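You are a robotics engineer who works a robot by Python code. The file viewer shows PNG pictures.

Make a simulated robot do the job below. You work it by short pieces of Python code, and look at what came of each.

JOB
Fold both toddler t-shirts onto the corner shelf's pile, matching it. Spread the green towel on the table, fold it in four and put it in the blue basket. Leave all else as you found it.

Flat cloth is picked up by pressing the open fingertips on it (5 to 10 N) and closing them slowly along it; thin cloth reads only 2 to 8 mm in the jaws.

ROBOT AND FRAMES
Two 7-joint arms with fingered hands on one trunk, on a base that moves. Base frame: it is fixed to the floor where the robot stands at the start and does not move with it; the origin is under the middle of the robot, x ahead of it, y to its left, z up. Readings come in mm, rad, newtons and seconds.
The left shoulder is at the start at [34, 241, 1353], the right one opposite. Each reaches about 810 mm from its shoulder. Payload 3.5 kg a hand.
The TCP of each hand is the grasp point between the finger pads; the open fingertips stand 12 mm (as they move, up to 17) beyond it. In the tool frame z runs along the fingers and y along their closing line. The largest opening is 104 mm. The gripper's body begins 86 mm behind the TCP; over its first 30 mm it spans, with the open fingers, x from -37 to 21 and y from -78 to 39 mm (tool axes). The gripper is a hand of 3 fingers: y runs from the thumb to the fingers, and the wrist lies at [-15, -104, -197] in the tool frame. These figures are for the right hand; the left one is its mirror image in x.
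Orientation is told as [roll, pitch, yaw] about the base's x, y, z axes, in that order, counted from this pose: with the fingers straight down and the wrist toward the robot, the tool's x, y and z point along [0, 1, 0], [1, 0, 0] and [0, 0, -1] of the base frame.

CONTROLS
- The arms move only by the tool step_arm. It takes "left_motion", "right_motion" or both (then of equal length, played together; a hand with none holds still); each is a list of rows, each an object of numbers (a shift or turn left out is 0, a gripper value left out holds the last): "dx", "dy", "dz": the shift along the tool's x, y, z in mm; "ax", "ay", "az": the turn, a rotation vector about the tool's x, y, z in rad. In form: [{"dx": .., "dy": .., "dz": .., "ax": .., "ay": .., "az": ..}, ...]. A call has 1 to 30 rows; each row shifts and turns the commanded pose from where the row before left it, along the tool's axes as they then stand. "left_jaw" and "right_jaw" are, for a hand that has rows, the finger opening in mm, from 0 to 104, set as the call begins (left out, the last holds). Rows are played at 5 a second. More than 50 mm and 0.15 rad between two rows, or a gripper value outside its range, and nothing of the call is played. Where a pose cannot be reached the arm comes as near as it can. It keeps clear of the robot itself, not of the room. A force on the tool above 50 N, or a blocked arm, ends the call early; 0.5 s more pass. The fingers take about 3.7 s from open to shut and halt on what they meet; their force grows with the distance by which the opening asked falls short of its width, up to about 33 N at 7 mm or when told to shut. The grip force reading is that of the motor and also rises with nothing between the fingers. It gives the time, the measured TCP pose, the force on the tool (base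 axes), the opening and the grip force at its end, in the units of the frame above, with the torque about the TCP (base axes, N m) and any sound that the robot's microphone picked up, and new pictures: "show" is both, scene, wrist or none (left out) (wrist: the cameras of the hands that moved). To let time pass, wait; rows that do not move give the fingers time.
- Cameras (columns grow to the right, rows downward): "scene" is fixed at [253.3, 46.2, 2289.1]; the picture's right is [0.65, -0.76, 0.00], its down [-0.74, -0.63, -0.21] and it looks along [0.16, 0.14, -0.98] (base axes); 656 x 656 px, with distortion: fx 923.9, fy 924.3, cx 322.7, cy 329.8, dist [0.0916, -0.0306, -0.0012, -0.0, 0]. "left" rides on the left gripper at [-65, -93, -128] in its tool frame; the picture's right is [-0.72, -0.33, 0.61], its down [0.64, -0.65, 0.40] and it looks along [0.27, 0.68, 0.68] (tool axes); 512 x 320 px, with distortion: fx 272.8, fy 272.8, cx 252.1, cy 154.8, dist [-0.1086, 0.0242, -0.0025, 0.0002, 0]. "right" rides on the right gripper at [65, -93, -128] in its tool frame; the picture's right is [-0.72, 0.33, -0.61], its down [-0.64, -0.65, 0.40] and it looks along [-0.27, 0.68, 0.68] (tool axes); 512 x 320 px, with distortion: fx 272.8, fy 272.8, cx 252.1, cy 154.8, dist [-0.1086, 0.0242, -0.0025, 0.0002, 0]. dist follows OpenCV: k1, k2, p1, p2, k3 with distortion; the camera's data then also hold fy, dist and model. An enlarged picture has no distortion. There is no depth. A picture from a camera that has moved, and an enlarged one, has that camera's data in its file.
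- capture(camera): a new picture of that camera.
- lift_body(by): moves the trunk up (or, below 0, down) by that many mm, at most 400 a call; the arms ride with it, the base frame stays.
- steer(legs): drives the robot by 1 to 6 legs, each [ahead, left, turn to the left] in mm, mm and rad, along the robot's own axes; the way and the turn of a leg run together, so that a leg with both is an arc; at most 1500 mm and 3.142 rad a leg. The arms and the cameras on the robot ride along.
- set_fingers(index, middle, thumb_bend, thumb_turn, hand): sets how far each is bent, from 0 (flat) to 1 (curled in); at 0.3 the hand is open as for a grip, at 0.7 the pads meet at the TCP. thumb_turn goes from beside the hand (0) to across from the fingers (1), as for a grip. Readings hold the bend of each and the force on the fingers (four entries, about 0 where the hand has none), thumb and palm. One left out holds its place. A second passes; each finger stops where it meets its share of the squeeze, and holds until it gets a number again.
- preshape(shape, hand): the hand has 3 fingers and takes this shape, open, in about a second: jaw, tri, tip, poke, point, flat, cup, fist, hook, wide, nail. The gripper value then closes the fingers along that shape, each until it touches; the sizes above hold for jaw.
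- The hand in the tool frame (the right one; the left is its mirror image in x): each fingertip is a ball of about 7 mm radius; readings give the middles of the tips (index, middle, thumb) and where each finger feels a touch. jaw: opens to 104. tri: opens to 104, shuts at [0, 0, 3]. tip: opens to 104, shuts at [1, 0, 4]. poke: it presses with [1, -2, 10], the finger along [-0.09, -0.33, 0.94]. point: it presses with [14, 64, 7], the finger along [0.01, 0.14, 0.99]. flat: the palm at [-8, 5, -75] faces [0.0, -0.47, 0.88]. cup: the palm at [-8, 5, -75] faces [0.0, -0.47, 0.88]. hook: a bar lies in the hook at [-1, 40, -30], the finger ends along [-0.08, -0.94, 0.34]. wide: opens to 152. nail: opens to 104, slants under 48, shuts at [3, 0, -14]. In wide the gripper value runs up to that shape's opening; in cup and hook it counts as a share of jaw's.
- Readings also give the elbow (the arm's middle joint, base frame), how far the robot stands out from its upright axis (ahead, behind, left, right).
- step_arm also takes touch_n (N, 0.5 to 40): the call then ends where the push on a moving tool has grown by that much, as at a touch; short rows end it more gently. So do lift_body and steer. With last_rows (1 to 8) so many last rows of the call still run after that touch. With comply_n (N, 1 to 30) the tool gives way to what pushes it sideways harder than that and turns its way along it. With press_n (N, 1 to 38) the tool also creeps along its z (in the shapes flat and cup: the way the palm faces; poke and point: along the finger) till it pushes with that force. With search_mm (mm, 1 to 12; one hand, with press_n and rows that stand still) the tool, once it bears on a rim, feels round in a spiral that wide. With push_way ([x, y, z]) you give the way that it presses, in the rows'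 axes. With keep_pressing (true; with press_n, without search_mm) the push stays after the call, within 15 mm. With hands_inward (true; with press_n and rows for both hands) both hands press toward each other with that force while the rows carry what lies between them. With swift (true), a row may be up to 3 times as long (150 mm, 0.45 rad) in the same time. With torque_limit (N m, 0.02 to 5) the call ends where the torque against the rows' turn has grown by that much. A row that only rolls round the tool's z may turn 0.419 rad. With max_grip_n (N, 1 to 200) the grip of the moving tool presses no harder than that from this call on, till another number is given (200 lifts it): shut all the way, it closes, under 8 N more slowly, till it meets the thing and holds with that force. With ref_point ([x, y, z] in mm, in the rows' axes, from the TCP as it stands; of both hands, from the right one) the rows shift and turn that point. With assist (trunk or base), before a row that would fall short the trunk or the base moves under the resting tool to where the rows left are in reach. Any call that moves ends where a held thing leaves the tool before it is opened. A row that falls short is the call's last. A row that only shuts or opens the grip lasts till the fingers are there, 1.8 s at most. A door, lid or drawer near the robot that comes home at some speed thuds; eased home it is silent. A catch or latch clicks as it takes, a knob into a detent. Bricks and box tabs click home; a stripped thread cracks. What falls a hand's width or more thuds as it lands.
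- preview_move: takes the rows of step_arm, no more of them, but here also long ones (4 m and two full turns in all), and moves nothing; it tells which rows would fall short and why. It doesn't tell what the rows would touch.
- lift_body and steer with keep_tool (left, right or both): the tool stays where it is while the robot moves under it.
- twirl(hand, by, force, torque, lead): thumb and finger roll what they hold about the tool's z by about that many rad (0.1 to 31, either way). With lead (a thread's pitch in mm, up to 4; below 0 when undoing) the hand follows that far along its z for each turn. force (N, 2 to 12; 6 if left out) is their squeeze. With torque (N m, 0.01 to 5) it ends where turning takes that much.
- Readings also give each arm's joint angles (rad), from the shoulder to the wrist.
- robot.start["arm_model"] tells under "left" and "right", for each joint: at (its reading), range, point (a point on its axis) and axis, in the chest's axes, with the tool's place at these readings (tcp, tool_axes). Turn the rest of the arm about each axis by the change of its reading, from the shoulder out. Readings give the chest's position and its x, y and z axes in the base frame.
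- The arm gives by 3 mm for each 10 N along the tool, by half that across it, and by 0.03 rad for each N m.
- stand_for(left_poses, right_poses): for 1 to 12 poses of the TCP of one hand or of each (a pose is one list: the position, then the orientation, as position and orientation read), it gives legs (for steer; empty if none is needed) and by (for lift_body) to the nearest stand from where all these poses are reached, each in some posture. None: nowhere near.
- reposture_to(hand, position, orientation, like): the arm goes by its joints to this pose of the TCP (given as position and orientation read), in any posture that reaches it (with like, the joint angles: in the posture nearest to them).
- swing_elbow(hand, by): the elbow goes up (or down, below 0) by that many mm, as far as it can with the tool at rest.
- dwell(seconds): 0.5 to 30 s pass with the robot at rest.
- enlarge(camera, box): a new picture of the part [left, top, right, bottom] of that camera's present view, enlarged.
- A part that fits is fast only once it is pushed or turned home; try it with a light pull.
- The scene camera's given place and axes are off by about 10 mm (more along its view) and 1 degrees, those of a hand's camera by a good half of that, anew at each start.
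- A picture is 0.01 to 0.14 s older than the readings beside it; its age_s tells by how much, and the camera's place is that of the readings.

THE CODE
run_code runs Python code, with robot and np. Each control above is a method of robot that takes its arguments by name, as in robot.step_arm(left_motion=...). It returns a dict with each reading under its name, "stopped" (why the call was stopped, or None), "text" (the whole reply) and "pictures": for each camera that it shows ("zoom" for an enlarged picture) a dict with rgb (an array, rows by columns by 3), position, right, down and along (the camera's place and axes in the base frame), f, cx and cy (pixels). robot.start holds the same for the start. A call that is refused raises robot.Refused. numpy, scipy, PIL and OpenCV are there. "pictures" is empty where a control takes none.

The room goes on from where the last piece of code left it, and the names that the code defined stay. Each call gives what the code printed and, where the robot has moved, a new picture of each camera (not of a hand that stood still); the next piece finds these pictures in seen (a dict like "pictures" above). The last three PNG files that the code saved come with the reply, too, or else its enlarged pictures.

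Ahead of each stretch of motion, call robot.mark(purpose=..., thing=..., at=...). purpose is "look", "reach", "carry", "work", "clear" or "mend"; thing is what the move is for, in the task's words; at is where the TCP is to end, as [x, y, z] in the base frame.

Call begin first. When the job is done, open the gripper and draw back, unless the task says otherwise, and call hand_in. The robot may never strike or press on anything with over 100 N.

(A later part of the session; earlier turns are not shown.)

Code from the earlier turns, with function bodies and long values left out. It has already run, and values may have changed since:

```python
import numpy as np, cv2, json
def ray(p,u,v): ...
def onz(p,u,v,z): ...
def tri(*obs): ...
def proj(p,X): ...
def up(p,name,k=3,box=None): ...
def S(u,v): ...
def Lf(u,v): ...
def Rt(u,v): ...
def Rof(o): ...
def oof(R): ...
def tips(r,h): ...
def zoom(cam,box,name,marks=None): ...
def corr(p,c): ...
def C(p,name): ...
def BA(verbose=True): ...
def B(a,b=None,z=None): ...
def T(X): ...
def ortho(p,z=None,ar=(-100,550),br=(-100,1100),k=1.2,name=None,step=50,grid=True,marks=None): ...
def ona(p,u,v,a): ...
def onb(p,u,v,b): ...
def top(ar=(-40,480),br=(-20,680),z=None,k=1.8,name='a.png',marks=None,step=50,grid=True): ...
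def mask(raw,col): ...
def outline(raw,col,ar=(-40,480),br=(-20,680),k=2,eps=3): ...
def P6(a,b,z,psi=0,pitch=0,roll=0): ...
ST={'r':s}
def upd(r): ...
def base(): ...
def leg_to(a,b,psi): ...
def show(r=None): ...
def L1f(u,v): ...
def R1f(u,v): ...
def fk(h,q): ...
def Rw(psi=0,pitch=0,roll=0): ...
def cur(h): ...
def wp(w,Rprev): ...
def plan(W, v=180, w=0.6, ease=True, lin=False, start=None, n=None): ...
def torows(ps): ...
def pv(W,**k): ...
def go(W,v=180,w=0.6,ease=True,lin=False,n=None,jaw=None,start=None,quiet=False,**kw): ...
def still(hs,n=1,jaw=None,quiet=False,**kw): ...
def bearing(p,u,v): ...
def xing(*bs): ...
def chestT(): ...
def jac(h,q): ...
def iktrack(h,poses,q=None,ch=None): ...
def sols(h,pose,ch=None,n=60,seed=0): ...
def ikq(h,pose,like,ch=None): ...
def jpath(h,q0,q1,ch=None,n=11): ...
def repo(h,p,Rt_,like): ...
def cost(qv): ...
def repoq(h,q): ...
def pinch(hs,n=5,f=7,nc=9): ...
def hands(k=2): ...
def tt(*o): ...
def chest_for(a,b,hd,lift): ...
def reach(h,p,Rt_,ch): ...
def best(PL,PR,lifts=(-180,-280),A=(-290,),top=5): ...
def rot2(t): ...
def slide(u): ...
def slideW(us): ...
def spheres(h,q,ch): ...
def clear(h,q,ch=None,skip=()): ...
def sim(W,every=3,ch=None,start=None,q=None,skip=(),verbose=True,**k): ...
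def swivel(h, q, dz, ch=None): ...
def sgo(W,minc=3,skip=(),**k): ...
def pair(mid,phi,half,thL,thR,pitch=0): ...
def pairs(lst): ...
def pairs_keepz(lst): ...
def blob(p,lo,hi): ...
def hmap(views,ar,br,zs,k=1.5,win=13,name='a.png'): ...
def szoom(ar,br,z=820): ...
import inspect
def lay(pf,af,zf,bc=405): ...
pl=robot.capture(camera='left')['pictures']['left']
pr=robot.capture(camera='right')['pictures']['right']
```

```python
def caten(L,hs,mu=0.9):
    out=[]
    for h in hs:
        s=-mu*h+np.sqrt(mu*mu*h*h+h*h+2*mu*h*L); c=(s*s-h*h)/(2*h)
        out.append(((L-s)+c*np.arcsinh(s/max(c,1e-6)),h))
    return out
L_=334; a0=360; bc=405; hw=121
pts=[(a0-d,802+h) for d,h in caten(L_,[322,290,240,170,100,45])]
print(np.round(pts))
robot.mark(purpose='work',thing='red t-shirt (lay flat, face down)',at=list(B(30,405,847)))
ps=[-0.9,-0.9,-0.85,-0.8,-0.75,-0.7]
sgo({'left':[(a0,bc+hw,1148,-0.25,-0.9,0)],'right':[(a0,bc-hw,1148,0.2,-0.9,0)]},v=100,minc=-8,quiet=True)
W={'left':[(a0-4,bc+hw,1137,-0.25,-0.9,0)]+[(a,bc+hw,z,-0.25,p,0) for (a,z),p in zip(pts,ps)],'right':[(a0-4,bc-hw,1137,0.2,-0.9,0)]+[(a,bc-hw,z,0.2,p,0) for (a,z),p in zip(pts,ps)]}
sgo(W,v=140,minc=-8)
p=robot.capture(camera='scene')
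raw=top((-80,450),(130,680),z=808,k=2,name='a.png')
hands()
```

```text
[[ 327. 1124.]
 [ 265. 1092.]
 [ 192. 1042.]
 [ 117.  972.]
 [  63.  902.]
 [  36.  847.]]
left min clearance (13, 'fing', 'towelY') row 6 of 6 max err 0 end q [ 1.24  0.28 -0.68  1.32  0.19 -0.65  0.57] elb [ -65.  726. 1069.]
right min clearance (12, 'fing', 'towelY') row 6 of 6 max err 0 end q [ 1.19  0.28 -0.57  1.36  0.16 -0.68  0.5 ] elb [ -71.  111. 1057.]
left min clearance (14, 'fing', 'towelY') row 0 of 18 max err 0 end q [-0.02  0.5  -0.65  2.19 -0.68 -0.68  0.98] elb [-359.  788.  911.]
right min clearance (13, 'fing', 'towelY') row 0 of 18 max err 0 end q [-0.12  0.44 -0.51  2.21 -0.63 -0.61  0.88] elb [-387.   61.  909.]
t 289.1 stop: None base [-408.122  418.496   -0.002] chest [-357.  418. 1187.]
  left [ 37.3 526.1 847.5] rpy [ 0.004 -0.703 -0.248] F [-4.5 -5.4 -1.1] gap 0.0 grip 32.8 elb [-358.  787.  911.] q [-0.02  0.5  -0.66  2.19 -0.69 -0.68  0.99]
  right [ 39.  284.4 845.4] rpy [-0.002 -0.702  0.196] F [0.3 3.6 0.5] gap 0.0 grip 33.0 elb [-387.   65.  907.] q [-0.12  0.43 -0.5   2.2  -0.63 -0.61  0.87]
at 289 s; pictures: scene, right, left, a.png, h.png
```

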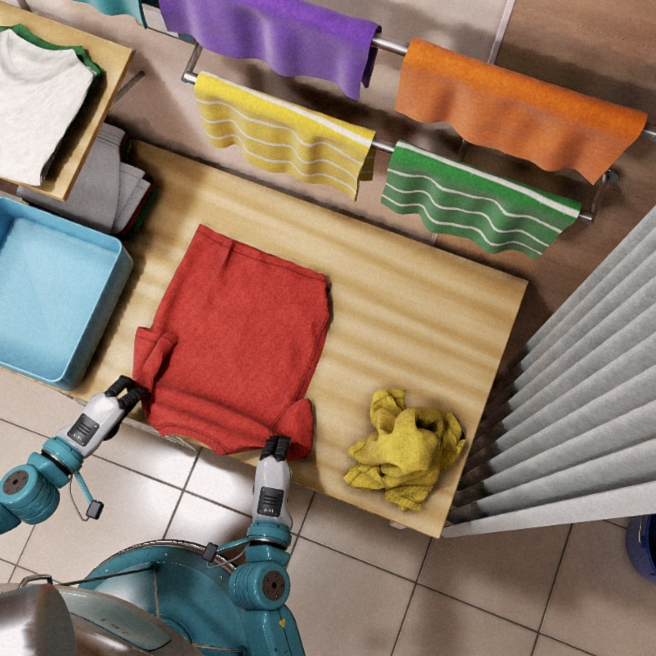

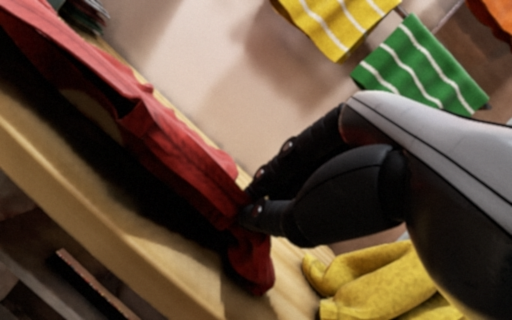

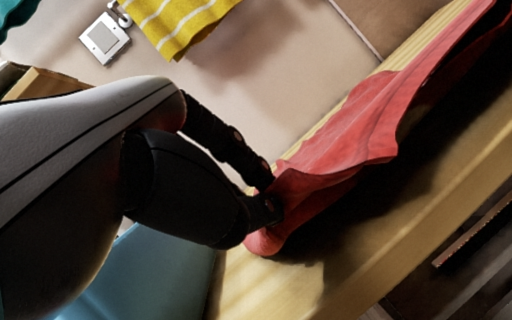

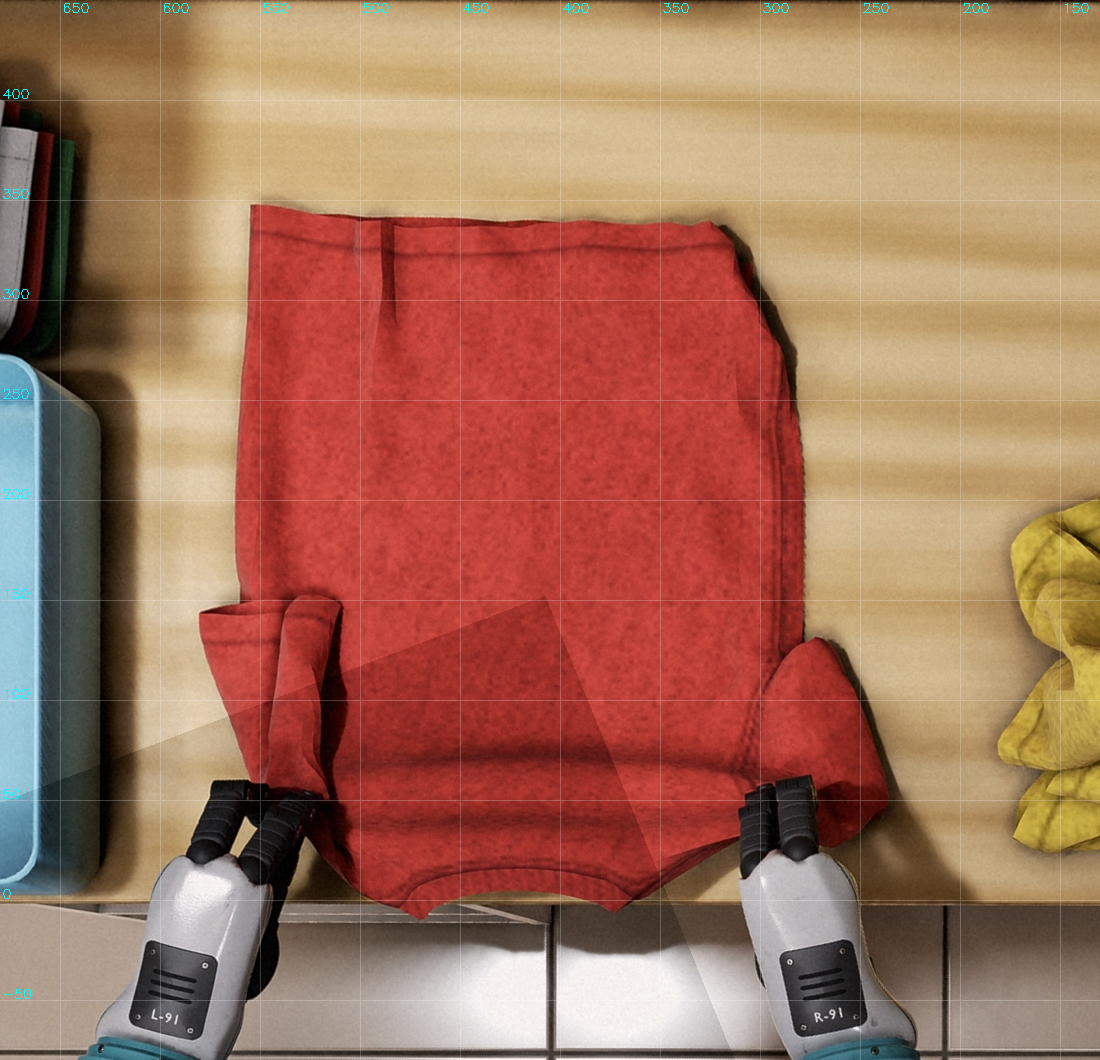

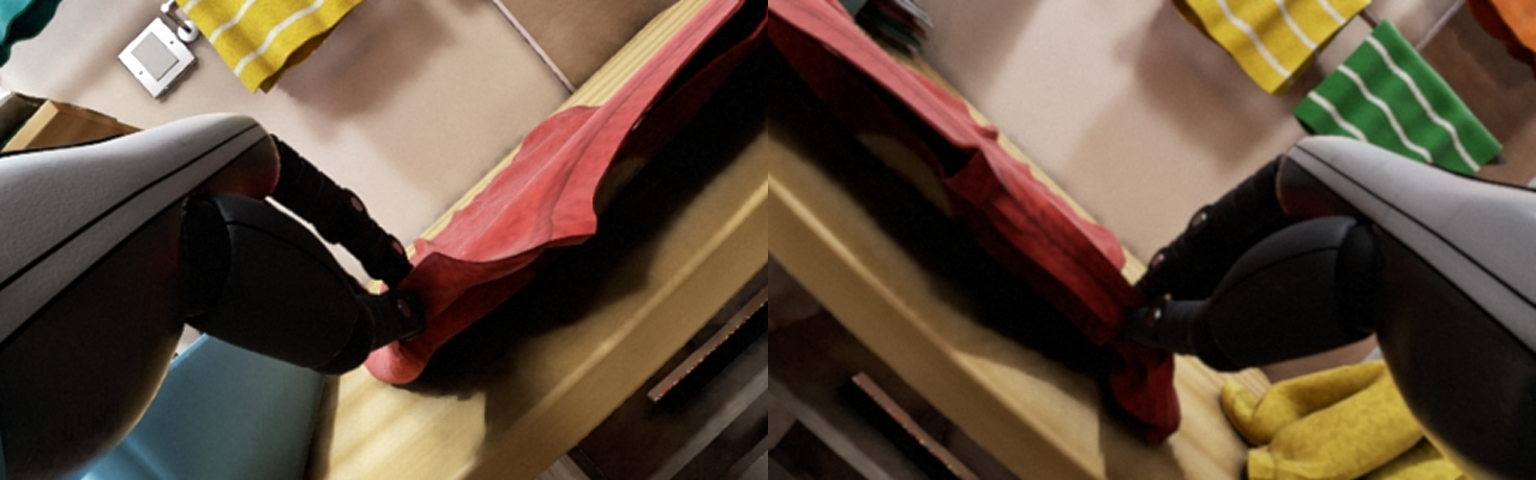

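```python
sgo({'left':[(20,bc+hw,820,-0.25,-0.55,0)],'right':[(20,bc-hw,820,0.2,-0.55,0)]},v=60,quiet=True)
robot.mark(purpose='clear',thing='red t-shirt',at=list(B(-5,405,890)))
still(['left','right'],n=3,jaw=32,quiet=True)
sgo({'left':[(5,bc+hw+4,845,-0.3,-0.5,0),(-10,bc+hw+10,895,-0.6,-0.3,0)],'right':[(5,bc-hw-4,845,0.3,-0.5,0),(-10,bc-hw-10,895,0.6,-0.3,0)]},v=120)
p=robot.capture(camera='scene')
raw=top((-80,400),(170,640),z=806,k=2.3,name='a.png')
hands()
```

```text
left min clearance (53, 'hand', 'basket') row 0 of 4 max err 0 end q [ 0.02  0.53 -0.71  2.2  -0.53 -0.81  0.91] elb [-349.  796.  914.]
right min clearance (74, 'hand', 'table') row 4 of 4 max err 0 end q [-0.09  0.48 -0.56  2.22 -0.49 -0.76  0.81] elb [-379.   51.  912.]
left min clearance (54, 'hand', 'basket') row 0 of 6 max err 0 end q [ 0.4   0.87 -0.74  2.47  0.35 -1.06  0.6 ] elb [-263.  876.  987.]
right min clearance (76, 'hand', 'table') row 0 of 6 max err 0 end q [ 0.32  0.95 -0.63  2.48  0.42 -0.98  0.56] elb [-283.  -58. 1003.]
t 294.0 stop: None base [-408.122  418.496   -0.002] chest [-358.  418. 1188.]
  left [-10.9 535.7 892.4] rpy [-0.002 -0.299 -0.607] F [-2.1 -0.5 -0.3] gap 30.2 grip 0.1 elb [-265.  876.  986.] q [ 0.39  0.87 -0.74  2.47  0.35 -1.05  0.59]
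  right [-11.4 274.4 893.3] rpy [ 0.    -0.297  0.602] F [ 0.1  0.5 -0.9] gap 31.6 grip 0.1 elb [-284.  -57. 1001.] q [ 0.31  0.95 -0.63  2.48  0.42 -0.98  0.55]
at 294 s; pictures: scene, right, left, a.png, h.png
```

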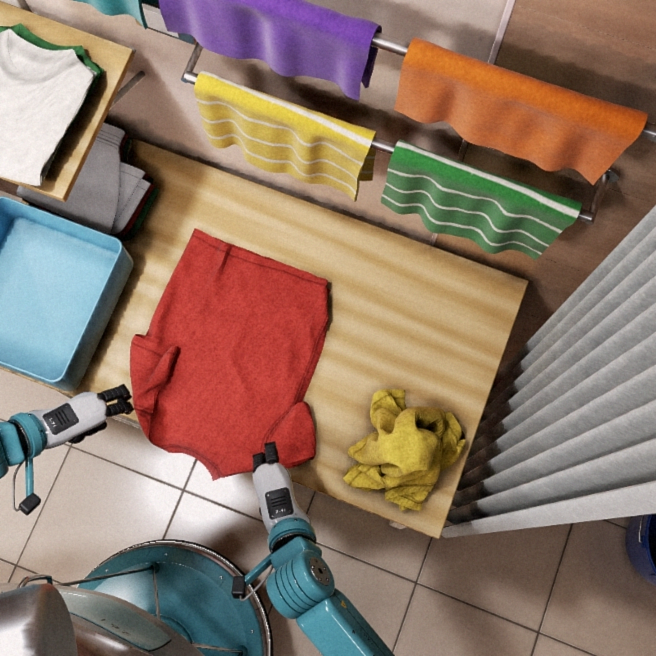

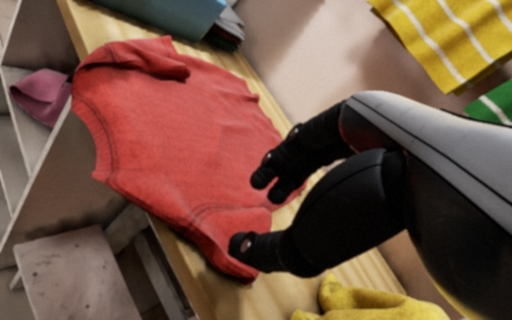

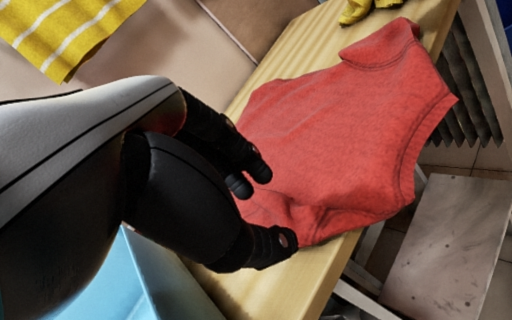

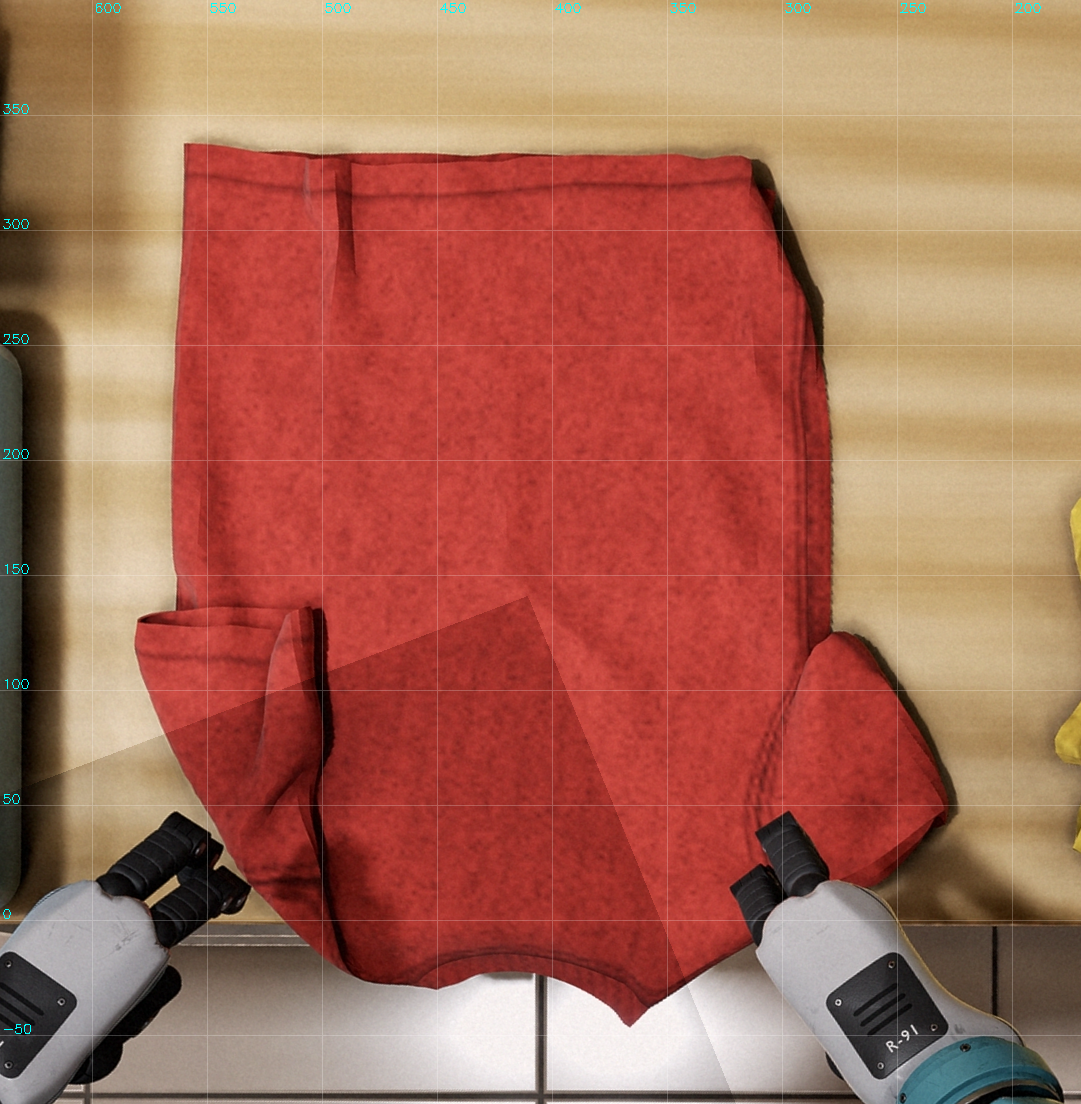

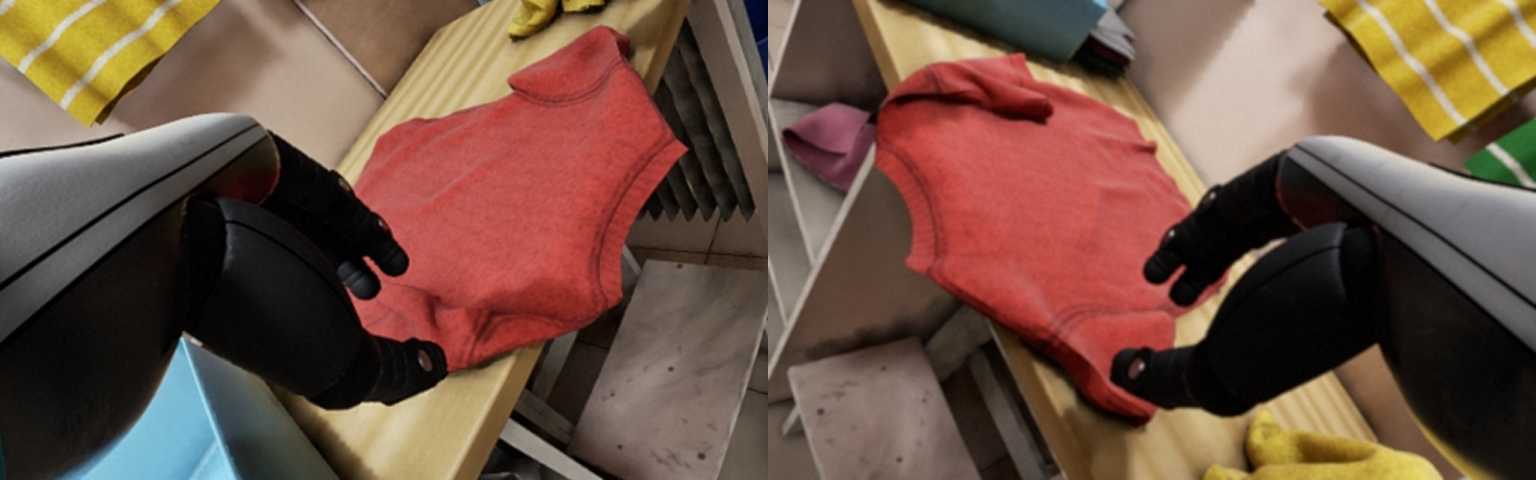

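```python
import dis,io
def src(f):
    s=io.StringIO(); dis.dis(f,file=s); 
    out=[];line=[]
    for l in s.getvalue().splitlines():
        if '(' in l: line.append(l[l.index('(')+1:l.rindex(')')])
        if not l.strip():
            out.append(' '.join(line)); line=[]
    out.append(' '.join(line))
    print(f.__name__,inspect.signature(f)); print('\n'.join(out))
for f in (sim,ikq,sgo,pinch,plan): src(f)
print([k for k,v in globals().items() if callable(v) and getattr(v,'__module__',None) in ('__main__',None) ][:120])
print([k for k in ST['r'].keys()])
```

```text
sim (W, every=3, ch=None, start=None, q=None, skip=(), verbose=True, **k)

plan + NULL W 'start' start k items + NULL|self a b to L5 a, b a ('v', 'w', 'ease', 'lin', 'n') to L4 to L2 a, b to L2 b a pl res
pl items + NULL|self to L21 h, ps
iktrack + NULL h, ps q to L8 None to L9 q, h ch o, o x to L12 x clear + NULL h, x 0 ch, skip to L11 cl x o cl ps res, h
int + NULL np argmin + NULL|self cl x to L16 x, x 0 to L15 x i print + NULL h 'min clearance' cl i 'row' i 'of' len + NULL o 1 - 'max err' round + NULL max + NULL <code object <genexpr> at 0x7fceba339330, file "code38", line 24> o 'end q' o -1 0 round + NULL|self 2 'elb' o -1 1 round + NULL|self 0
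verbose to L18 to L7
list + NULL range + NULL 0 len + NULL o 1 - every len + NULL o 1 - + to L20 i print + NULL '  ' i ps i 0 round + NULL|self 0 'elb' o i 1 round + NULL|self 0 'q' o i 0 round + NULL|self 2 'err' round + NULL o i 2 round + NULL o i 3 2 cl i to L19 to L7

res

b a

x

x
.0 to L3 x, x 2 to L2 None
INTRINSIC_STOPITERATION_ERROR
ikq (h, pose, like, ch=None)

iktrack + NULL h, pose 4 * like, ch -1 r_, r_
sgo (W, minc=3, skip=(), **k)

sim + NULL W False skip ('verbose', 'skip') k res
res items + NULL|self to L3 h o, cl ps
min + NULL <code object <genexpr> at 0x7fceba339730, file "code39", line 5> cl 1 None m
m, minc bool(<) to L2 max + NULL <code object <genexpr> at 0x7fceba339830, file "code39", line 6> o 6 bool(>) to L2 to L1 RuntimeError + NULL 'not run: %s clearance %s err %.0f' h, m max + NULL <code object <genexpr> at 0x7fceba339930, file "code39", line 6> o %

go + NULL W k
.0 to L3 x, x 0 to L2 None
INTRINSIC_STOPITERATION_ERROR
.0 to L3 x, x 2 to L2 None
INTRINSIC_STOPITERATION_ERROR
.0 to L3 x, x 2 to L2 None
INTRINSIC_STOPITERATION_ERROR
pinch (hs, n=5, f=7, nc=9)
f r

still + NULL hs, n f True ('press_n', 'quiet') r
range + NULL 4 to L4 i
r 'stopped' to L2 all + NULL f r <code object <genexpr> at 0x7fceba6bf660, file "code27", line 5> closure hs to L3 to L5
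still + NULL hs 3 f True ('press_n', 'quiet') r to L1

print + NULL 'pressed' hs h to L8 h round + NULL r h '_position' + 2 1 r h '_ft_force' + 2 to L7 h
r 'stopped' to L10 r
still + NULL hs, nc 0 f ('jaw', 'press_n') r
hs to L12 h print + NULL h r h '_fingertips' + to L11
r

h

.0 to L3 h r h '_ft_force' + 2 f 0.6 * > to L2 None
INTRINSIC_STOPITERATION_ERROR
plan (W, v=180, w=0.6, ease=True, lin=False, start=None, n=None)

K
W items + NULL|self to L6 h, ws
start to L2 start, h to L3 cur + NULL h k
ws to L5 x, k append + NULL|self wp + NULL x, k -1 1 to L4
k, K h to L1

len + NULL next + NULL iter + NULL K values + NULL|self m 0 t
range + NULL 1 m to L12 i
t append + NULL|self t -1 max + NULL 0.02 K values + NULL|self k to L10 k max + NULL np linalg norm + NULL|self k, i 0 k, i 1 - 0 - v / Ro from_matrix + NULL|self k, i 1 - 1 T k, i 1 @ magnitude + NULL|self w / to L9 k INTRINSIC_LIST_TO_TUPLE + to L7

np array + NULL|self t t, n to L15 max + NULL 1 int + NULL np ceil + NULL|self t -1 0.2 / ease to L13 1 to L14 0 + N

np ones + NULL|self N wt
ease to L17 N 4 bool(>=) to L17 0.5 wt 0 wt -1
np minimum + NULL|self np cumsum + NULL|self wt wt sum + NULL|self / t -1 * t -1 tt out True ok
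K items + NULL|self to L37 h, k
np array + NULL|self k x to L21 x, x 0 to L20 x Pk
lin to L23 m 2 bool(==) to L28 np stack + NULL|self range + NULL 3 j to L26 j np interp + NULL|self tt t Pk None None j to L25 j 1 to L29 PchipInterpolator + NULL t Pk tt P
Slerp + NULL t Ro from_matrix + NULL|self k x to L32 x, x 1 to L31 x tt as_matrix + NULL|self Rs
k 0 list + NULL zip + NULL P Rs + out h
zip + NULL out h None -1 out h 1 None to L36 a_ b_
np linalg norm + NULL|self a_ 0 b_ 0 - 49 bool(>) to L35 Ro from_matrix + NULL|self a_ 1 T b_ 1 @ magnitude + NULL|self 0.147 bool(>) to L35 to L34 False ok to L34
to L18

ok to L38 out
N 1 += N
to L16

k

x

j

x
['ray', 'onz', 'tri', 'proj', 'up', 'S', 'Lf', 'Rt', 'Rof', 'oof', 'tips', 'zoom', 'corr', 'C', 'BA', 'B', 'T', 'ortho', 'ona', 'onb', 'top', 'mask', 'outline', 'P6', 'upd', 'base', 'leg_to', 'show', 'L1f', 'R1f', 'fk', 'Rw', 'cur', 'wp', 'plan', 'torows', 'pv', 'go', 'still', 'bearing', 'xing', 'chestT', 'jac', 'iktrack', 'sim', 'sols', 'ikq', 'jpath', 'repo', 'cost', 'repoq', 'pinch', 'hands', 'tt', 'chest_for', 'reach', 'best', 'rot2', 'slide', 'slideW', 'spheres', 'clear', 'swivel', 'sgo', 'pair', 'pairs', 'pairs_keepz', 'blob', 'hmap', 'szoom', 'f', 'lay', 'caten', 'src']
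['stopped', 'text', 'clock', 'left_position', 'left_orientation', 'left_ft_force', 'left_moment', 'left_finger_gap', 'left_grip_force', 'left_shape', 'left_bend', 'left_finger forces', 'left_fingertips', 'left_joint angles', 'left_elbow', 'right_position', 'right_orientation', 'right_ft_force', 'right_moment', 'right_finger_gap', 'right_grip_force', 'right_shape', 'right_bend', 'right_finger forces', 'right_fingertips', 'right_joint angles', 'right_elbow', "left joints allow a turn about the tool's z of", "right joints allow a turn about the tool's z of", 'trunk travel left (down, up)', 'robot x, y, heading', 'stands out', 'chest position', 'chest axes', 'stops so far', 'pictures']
at 294 s; pictures: none, as the robot has not moved
```

```python
for f in (chestT,chest_for,reach,best,wp,slideW,rot2,swivel): src(f)
print(chestT())
r=ST['r']; print(r['trunk travel left (down, up)'],r['stands out'],r['chest position'],r['chest axes'])
```

```text
chestT ()

ST 'r' r T + NULL r 'chest position' RT T np array + NULL|self r 'chest axes' T @
chest_for (a, b, hd, lift)

14 lift 43 * 180 / + f 0.04 lift 0.115 * 180 / + pt
np array + NULL|self a, f np cos + NULL|self hd * + b, f np sin + NULL|self hd * + 1354.0 lift + Ro from_euler + NULL|self 'xyz' 0 pt, hd as_matrix + NULL|self
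reach (h, p, Rt_, ch)

ch c, Rc h 'left' bool(==) to L1 1 to L2 -1 sg
c, Rc np array + NULL|self 20 240.5 sg * 0 @ + sh np array + NULL|self p Rt_ np array + NULL|self 15 sg * -104 -197 @ + w
np linalg norm + NULL|self w, sh -
best (PL, PR, lifts=(-180, -280), A=(-290,), top=5)

o
lifts to L16 lf
A to L15 a
range + NULL 250 800 20 to L14 b
np arange + NULL|self -0.9 0.91 0.1 to L13 hd
chest_for + NULL a, b hd, lf ch
PL p to L7 p reach + NULL 'left' p None 3 Rw + NULL p 3 None ch to L6 p PR p to L11 p reach + NULL 'right' p None 3 Rw + NULL p 3 None ch to L10 p + d
o append + NULL|self round + NULL max + NULL d a, b round + NULL hd 1 lf np round + NULL|self d to L4
to L3
to L2
to L1

o sort + NULL|self <code object <lambda> at 0x7fceba70bbb0, file "code32", line 19> ('key',)
lifts to L26 lf
o y to L22 y, y 4 lf bool(==) to L21 to L19 y to L19 y None 2 to L25 x print + NULL x to L24 to L17
None

p

p

y
x 0
wp (w, Rprev)

len + NULL w 3 bool(==) to L1 np array + NULL|self w float Rprev
isinstance + NULL w 3 np ndarray to L2 np array + NULL|self w None 3 float w 3
np array + NULL|self w None 3 float Rw + NULL w 3 None
slideW (us)

cur + NULL 'left' 0 2 cur + NULL 'right' 0 2 zr, zl
us u to L3 u slide + NULL u 0 zl -0.7 slide + NULL u 2 1.3 * 1.4 / + INTRINSIC_LIST_TO_TUPLE to L2 u us u to L7 u slide + NULL u 1 zr -1.0 slide + NULL u 2 + INTRINSIC_LIST_TO_TUPLE to L6 u ('left', 'right')

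u

u
rot2 (t)
np array + NULL|self np cos + NULL|self t np sin + NULL|self t np sin + NULL|self t np cos + NULL|self t
swivel (h, q, dz, ch=None)

ch to L1 chestT + NULL ch, ch c, Rc np array + NULL|self q float q fk + NULL h, q p, Rr P, _ Rc, p @ c + Rc, Rr @ pose, Rc P 3 @ c + 2 z0 out
range + NULL 200 to L5 i
jac + NULL h, q _, P J np linalg svd + NULL|self J 2 -1 nv
Rc fk + NULL h, q 0.01 nv * + 2 3 @ 2 Rc, P 3 @ 2 - dz * 0 bool(<) to L3 nv nv
iktrack + NULL h, pose q 0.05 nv * + ch 0 x x 0 q, out append + NULL|self x
abs + NULL x 1 2 z0 - abs + NULL dz bool(>=) to L4 to L2
out

out
(array([-357.554,  418.465, 1187.5  ]), array([[ 0.99 ,  0.   ,  0.143],
       [-0.   ,  1.   , -0.   ],
       [-0.143,  0.   ,  0.99 ]]))
[-281.0, 473.0] [450.0, 240.0, 530.0, 550.0] [-99.7, 214.6, 1187.5] [[0.9355, 0.3232, -0.1426], [-0.3266, 0.9452, 0.0], [0.1348, 0.0466, 0.9898]]
at 294 s; pictures: none, as the robot has not moved
```

```python
PL=[(102,528,813,-0.3,0,0),(80,404,822,-1.1,0,0),(290,305,812,-1.2,0,0),(295,370,822,-1.2,-0.7,0)]
PR=[(308,548,812,1.2,0,0),(308,470,822,1.2,-0.7,0),(60,262,813,0.9,0,0),(75,420,822,0.9,0,0)]
best(PL,PR,lifts=(-167,-240),A=(-290,-305))
print()
best(PL[:2],PR[:2],lifts=(-167,),A=(-290,-305))
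```

```text
(584, -290, 390, np.float64(0.1), -167, array([309., 357., 583., 555., 584., 533., 265., 320.]))
(586, -290, 450, np.float64(-0.0), -167, array([307., 362., 586., 544., 581., 544., 286., 314.]))
(551, -290, 390, np.float64(0.1), -240, array([260., 315., 551., 506., 551., 483., 209., 276.]))
(554, -290, 450, np.float64(-0.0), -240, array([258., 322., 554., 494., 547., 495., 232., 267.]))

(464, -290, 450, np.float64(0.5), -167, array([408., 463., 464., 453.]))
(467, -290, 390, np.float64(0.6), -167, array([415., 461., 467., 442.]))
at 294 s; pictures: none, as the robot has not moved
```

```python
def ride_inv(p,bt):
    # pose to hold now so that after the base goes to bt it stands at p
    b0=base(); d=rot2(-bt[2])@(np.array(p[:2])-np.array(bt[:2])); x=np.array(b0[:2])+rot2(b0[2])@d
    return (x[0],x[1],p[2],p[3]-bt[2]+b0[2],p[4],p[5])
print(rot2(0.3))
bt=(-300,440,0.35)
pR=ride_inv((308,548,865,1.25,0,0),bt); print(np.round(pR,2))
W0={'left':[(40,532,895,-0.45,-0.15,0),(102,528,865,-0.3,0,0)],'right':[(90,290,900,0.75,-0.15,0),pR]}
res=sim(W0,every=50)
ch=chest_for(*bt,-167)
q0={h:res[h][0][-1][0] for h in res}
st={'left':(np.array([102,528,813.]),Rw(-0.3,0,0)),'right':(np.array([308,548,812.]),Rw(1.25,0,0))}
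W1={'left':[(98,510,870,-0.5,0,0),(88,455,880,-0.8,0,0),(80,404,824,-1.05,0,0)],'right':[(308,535,838,1.25,-0.15,0),(308,500,848,1.25,-0.45,0),(308,468,822,1.25,-0.75,0)]}
try:
    sim(W1,every=3,ch=ch,start=st,q=q0)
except Exception as e: print(e); src(iktrack)
```

```text
[[ 0.955 -0.296]
 [ 0.296  0.955]]
[199.83 310.25 865.     0.9    0.     0.  ]
left min clearance (69, 'thumb', 'basket') row 2 of 8 max err 0 end q [ 0.77  0.48 -0.8   1.94  0.44 -1.45  0.62] elb [-159.  780.  972.]
   0 [-11. 536. 892.] elb [-265.  876.  986.] q [ 0.39  0.87 -0.74  2.47  0.35 -1.05  0.59] err 0 0.0 (73, 'thumb', 'basket')
   8 [102. 528. 865.] elb [-159.  780.  972.] q [ 0.77  0.48 -0.8   1.94  0.44 -1.45  0.62] err 0 0.0 (74, 'fore', 'basket')
right min clearance (99, 'fore', 'curtain') row 6 of 8 max err 0 end q [ 1.1   0.41 -0.9   1.27  1.11 -1.11 -0.32] elb [ -94.   78. 1035.]
   0 [-11. 274. 893.] elb [-284.  -57. 1001.] q [ 0.31  0.95 -0.63  2.48  0.42 -0.98  0.55] err 0 0.0 (157, 'hand', 'table')
   8 [200. 310. 865.] elb [ -94.   78. 1035.] q [ 1.1   0.41 -0.9   1.27  1.11 -1.11 -0.32] err 0 0.0 (112, 'fore', 'curtain')
left min clearance (30, 'fore', 'basket') row 8 of 8 max err 0 end q [ 0.86 -0.02 -1.26  1.66  0.7  -1.22  0.  ] elb [-110.  730.  962.]
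   0 [102. 528. 813.] elb [-167.  780.  934.] q [ 0.7   0.19 -1.12  1.91  0.25 -1.4   0.6 ] err 0 0.0 (47, 'wrist', 'basket')
   3 [ 95. 497. 875.] elb [-129.  778.  959.] q [ 0.84  0.15 -1.1   1.97  0.51 -1.47  0.4 ] err 0 0.0 (54, 'fore', 'basket')
   6 [ 84. 433. 867.] elb [-108.  747.  969.] q [ 0.89  0.03 -1.18  1.82  0.66 -1.36  0.17] err 0 0.0 (46, 'fore', 'basket')
   8 [ 80. 404. 824.] elb [-110.  730.  962.] q [ 0.86 -0.02 -1.26  1.66  0.7  -1.22  0.  ] err 0 0.0 (30, 'fore', 'basket')
right min clearance (30, 'cam', 'table') row 8 of 8 max err 0 end q [ 0.49  0.53 -0.36  1.3   2.01 -0.74 -1.51] elb [  7. 143. 943.]
   0 [308. 548. 812.] elb [ 104.  235. 1016.] q [ 1.04  0.38 -0.92  1.18  1.09 -1.01 -0.39] err 0 0.0 (38, 'wrist', 'towelY')
   3 [308. 526. 842.] elb [  85.  177. 1001.] q [ 0.9   0.54 -0.8   1.4   1.22 -0.85 -0.47] err 0 0.0 (49, 'wrist', 'towelY')
   6 [308. 486. 842.] elb [ 36. 130. 970.] q [ 0.62  0.63 -0.56  1.44  1.71 -0.64 -1.05] err 0 0.0 (78, 'cam', 'table')
   8 [308. 468. 822.] elb [  7. 143. 943.] q [ 0.49  0.53 -0.36  1.3   2.01 -0.74 -1.51] err 0 0.0 (30, 'cam', 'table')
at 294 s; pictures: none, as the robot has not moved
```

```python
robot.mark(purpose='reach',thing='red t-shirt (left sleeve and hem corner)',at=list(B(308,548,865)))
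sgo(W0,v=170,jaw={'left':30,'right':26}) if False else None
try:
    sgo(W0,v=170,right_jaw=26,quiet=True)
except TypeError as e:
    print(e)
upd(robot.steer(legs=[leg_to(*bt)],keep_tool='left'));show()
p=robot.capture(camera='scene')
hands()
```

```text
left min clearance (69, 'thumb', 'basket') row 2 of 8 max err 0 end q [ 0.77  0.48 -0.8   1.94  0.44 -1.45  0.62] elb [-159.  780.  972.]
right min clearance (99, 'fore', 'curtain') row 6 of 8 max err 0 end q [ 1.1   0.41 -0.9   1.27  1.11 -1.11 -0.32] elb [ -94.   78. 1035.]
t 299.5 stop: None base [-300.254  443.405    0.346] chest [-255.  457. 1187.]
  left [100.3 527.4 864.4] rpy [ 0.     0.    -0.295] F [-0.3  1.4  0.3] gap 30.1 grip 0.0 elb [-147.  780.  952.] q [ 0.79  0.17 -1.09  1.99  0.33 -1.54  0.62]
  right [306.  547.6 864.4] rpy [ 0.005 -0.002  1.25 ] F [-0.2 -0.6 -1.5] gap 26.5 grip 0.1 elb [ 109.  230. 1033.] q [ 1.09  0.4  -0.88  1.26  1.1  -1.12 -0.32]
at 300 s; pictures: scene, right, left, h.png
```

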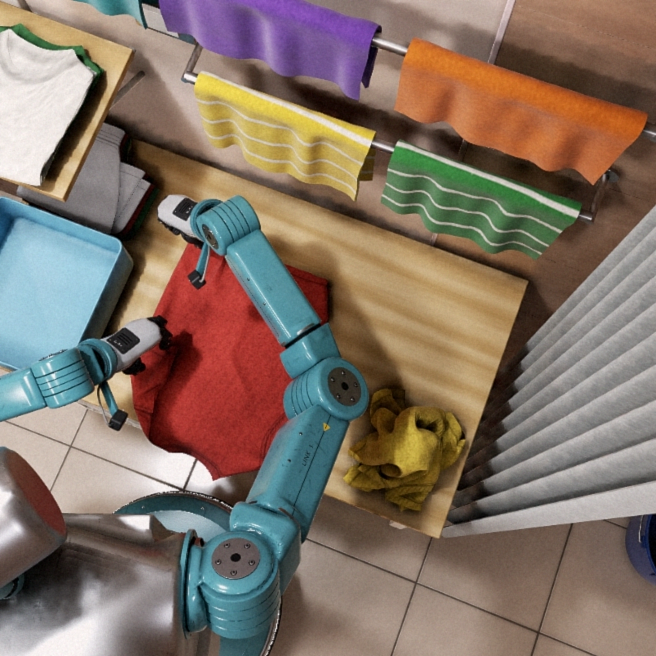

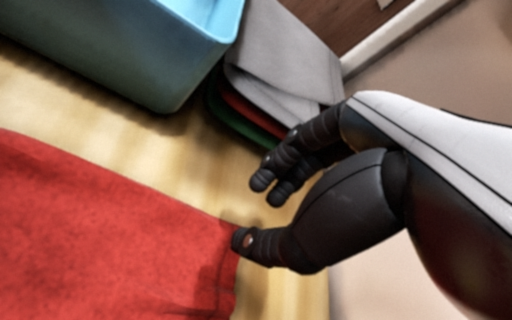

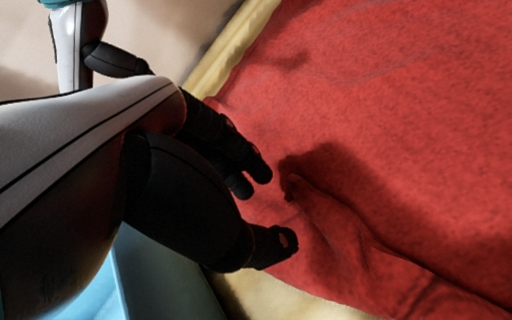

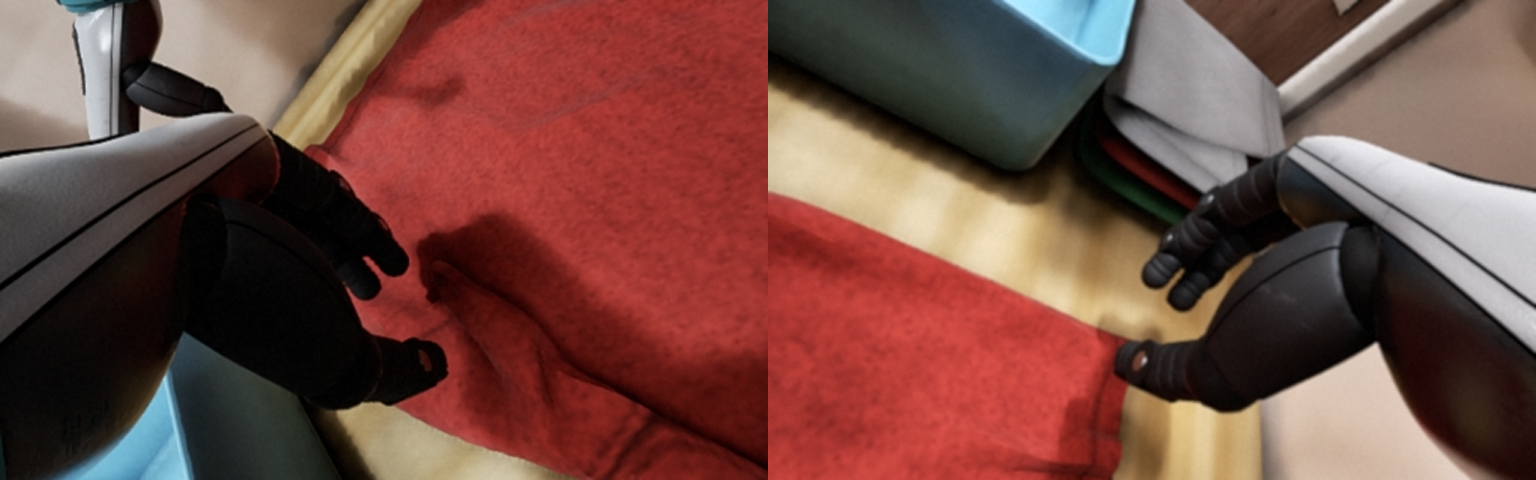

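```python
def hortho(h,ar,br,z=805,k=4,name=None):
    p=robot.capture(camera=h)['pictures'][h]
    ortho(C(p,h),z=z,ar=ar,br=br,k=k,name=name or 'o'+h[0]+'.png',step=25)
hortho('right',(220,380),(460,640))
hortho('left',(20,180),(440,620),z=812)
```

```text
at 300 s; pictures: or.png, ol.png
```

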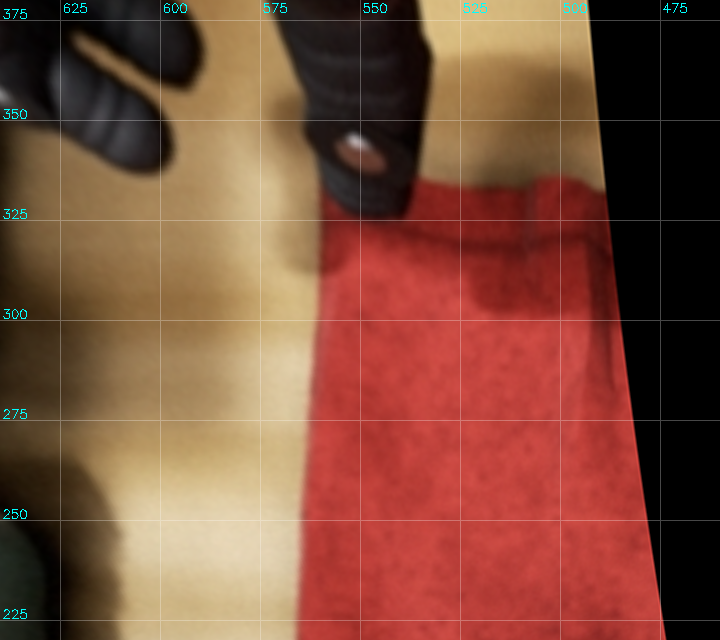

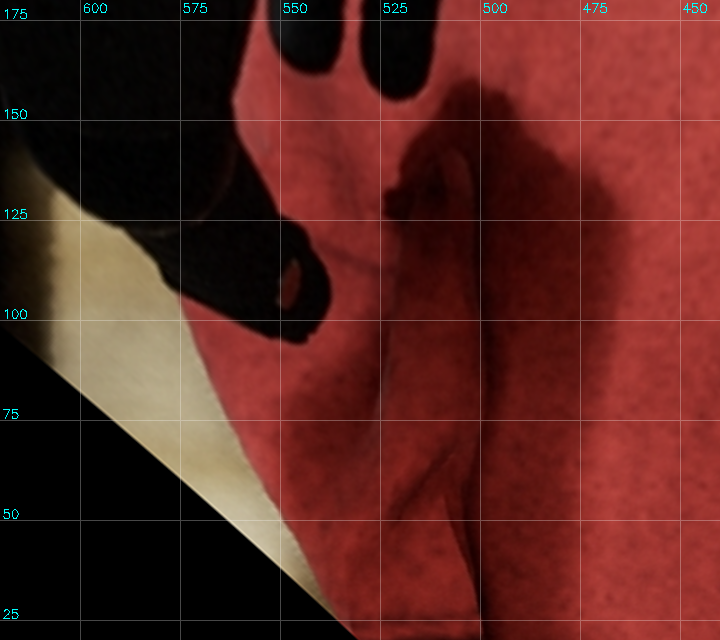

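```python
sgo({'left':[(98,533,826,-0.3,0,0)],'right':[(311,548,819,1.25,0,0)]},v=80,quiet=True)
pinch(['left','right'])
robot.mark(purpose='work',thing='red t-shirt (fold left side in)',at=list(B(80,404,824)))
sgo({'left':[(97,520,855,-0.4,0,0),(93,485,882,-0.6,0,0)],'right':[(311,541,833,1.25,-0.1,0),(311,516,850,1.25,-0.3,0)]},v=70)
p=robot.capture(camera='scene')
raw=top((-80,400),(250,640),z=806,k=2,name='a.png')
hands()
```

```text
left min clearance (54, 'wrist', 'basket') row 4 of 4 max err 0 end q [ 0.73  0.21 -1.12  1.94  0.29 -1.42  0.61] elb [-166.  786.  942.]
right min clearance (22, 'wrist', 'towelY') row 0 of 4 max err 0 end q [ 1.05  0.36 -0.89  1.14  1.1  -1.02 -0.42] elb [ 101.  240. 1020.]
pressed [(814.4, 7.5), (810.3, 7.1)]
t 307.4 stop: None base [-300.221  443.499    0.346] chest [-256.  457. 1188.]
  left [ 98.8 533.7 814.2] rpy [-0.    -0.007 -0.302] F [0.9 1.9 6.9] gap 1.7 grip 33.2 elb [-171.  786.  938.] q [ 0.71  0.22 -1.13  1.91  0.27 -1.38  0.6 ]
  right [310.3 548.8 810.3] rpy [-0.    -0.002  1.252] F [-2.6 -1.2  7.9] gap 4.4 grip 33.5 elb [  99.  243. 1016.] q [ 1.04  0.35 -0.89  1.12  1.09 -1.01 -0.44]
left [[-7.3, 9.1, 4.7], [11.8, 3.6, 1.9], [0.2, -2.4, 0.0]]
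right [[6.5, 9.3, 2.8], [-12.3, 4.8, 2.5], [0.7, -4.8, 0.0]]
left min clearance (44, 'wrist', 'basket') row 0 of 8 max err 0 end q [ 0.87  0.12 -1.12  1.94  0.52 -1.47  0.41] elb [-126.  770.  966.]
right min clearance (35, 'wrist', 'towelY') row 3 of 8 max err 0 end q [ 0.85  0.56 -0.72  1.4   1.28 -0.83 -0.57] elb [ 73. 169. 996.]
t 310.0 stop: None base [-300.221  443.499    0.346] chest [-254.  457. 1187.]
  left [ 92.7 484.7 878.3] rpy [-0.     0.004 -0.598] F [ 0.2  0.9 -0.4] gap 1.0 grip 33.3 elb [-127.  769.  964.] q [ 0.86  0.11 -1.12  1.94  0.51 -1.47  0.41]
  right [311.7 515.5 845.8] rpy [ 0.002 -0.297  1.243] F [ 0.   0.6 -0.3] gap 3.0 grip 32.8 elb [ 73. 169. 995.] q [ 0.84  0.56 -0.72  1.4   1.28 -0.83 -0.57]
at 312 s; pictures: scene, right, left, a.png, h.png
```

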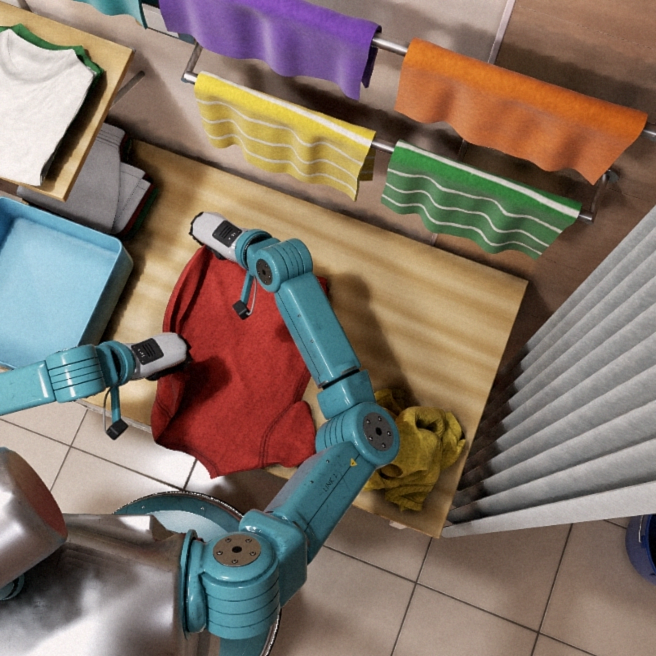

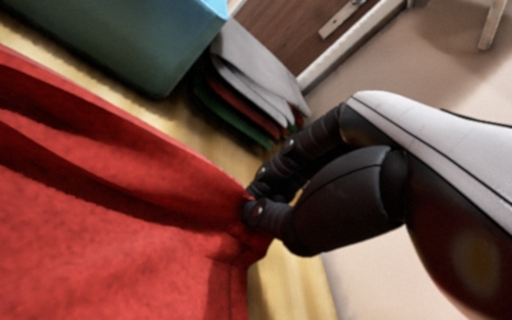

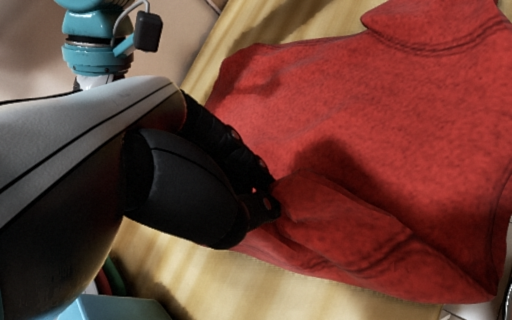

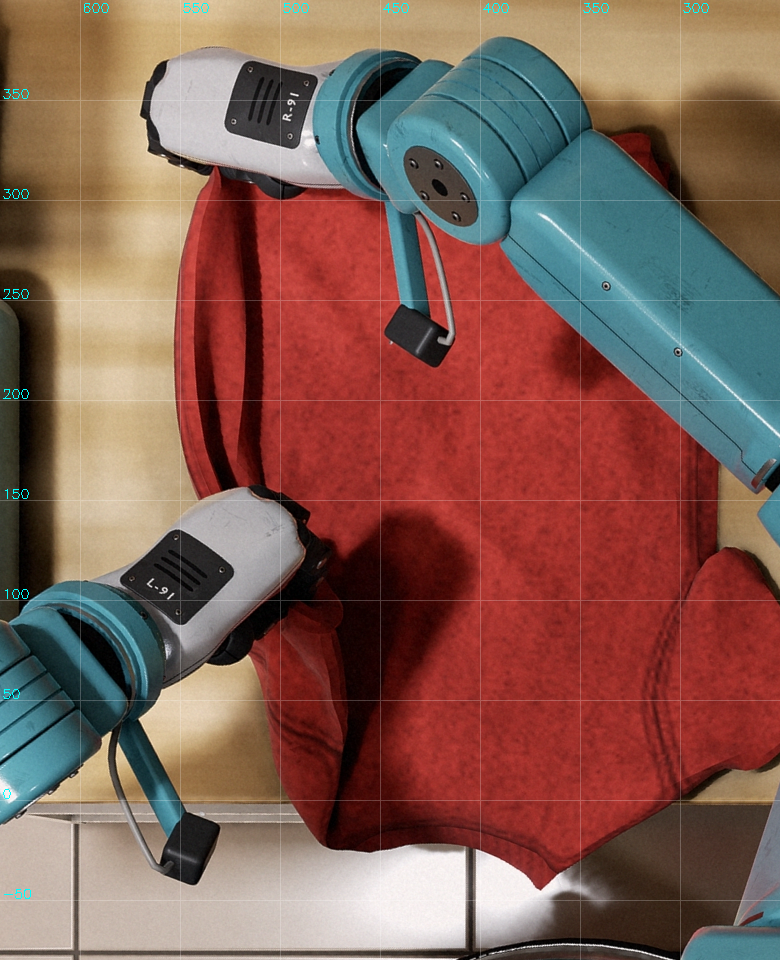

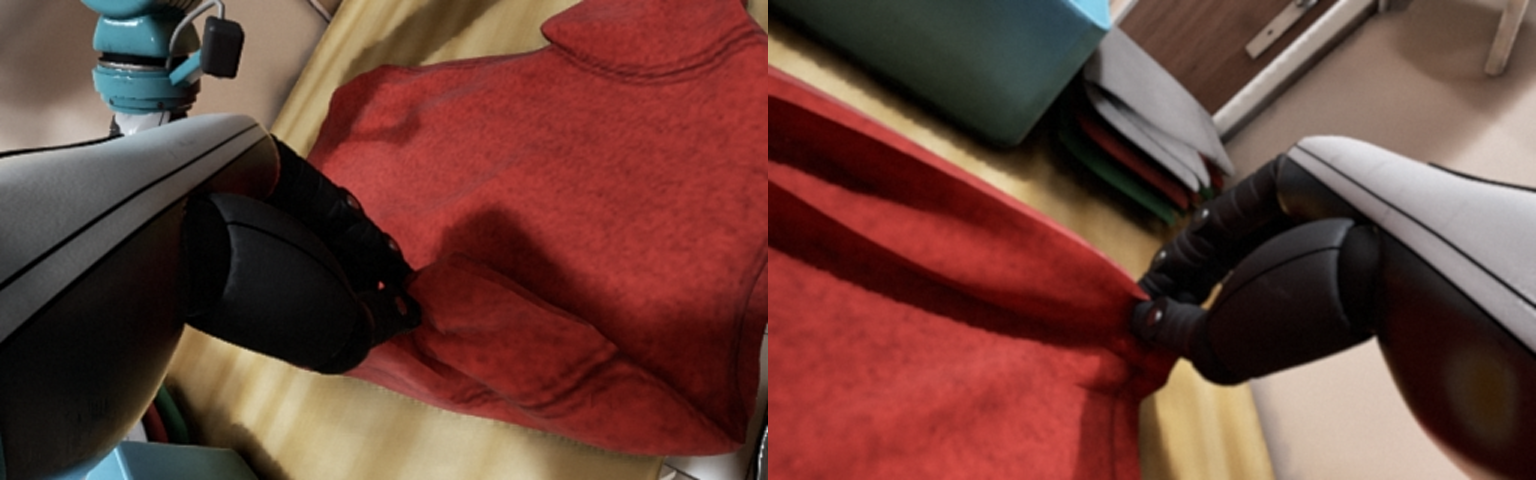

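```python
sgo({'left':[(86,455,884,-0.8,0,0),(78,420,855,-1.0,0,0)],'right':[(314,496,856,1.25,-0.45,0),(316,472,840,1.25,-0.6,0)]},v=70)
p=robot.capture(camera='scene')
raw=top((-80,400),(250,640),z=806,k=2,name='a.png')
hands()
```

```text
left min clearance (44, 'fore', 'basket') row 7 of 7 max err 0 end q [ 0.89  0.01 -1.21  1.76  0.71 -1.3   0.07] elb [-110.  741.  970.]
right min clearance (53, 'wrist', 'towelY') row 0 of 7 max err 0 end q [ 0.59  0.59 -0.46  1.36  1.75 -0.72 -1.16] elb [ 28. 137. 963.]
t 316.3 stop: None base [-300.221  443.499    0.346] chest [-254.  457. 1187.]
  left [ 77.3 419.5 854.4] rpy [-0.007  0.004 -0.996] F [-0.3  0.9  1.1] gap 0.7 grip 33.5 elb [-111.  740.  970.] q [ 0.89  0.01 -1.21  1.75  0.71 -1.3   0.07]
  right [315.9 471.5 839.5] rpy [ 0.    -0.597  1.254] F [ 0.1 -0.3 -0.9] gap 3.0 grip 33.7 elb [ 28. 139. 963.] q [ 0.59  0.59 -0.45  1.36  1.74 -0.73 -1.16]
at 318 s; pictures: scene, right, left, a.png, h.png
```

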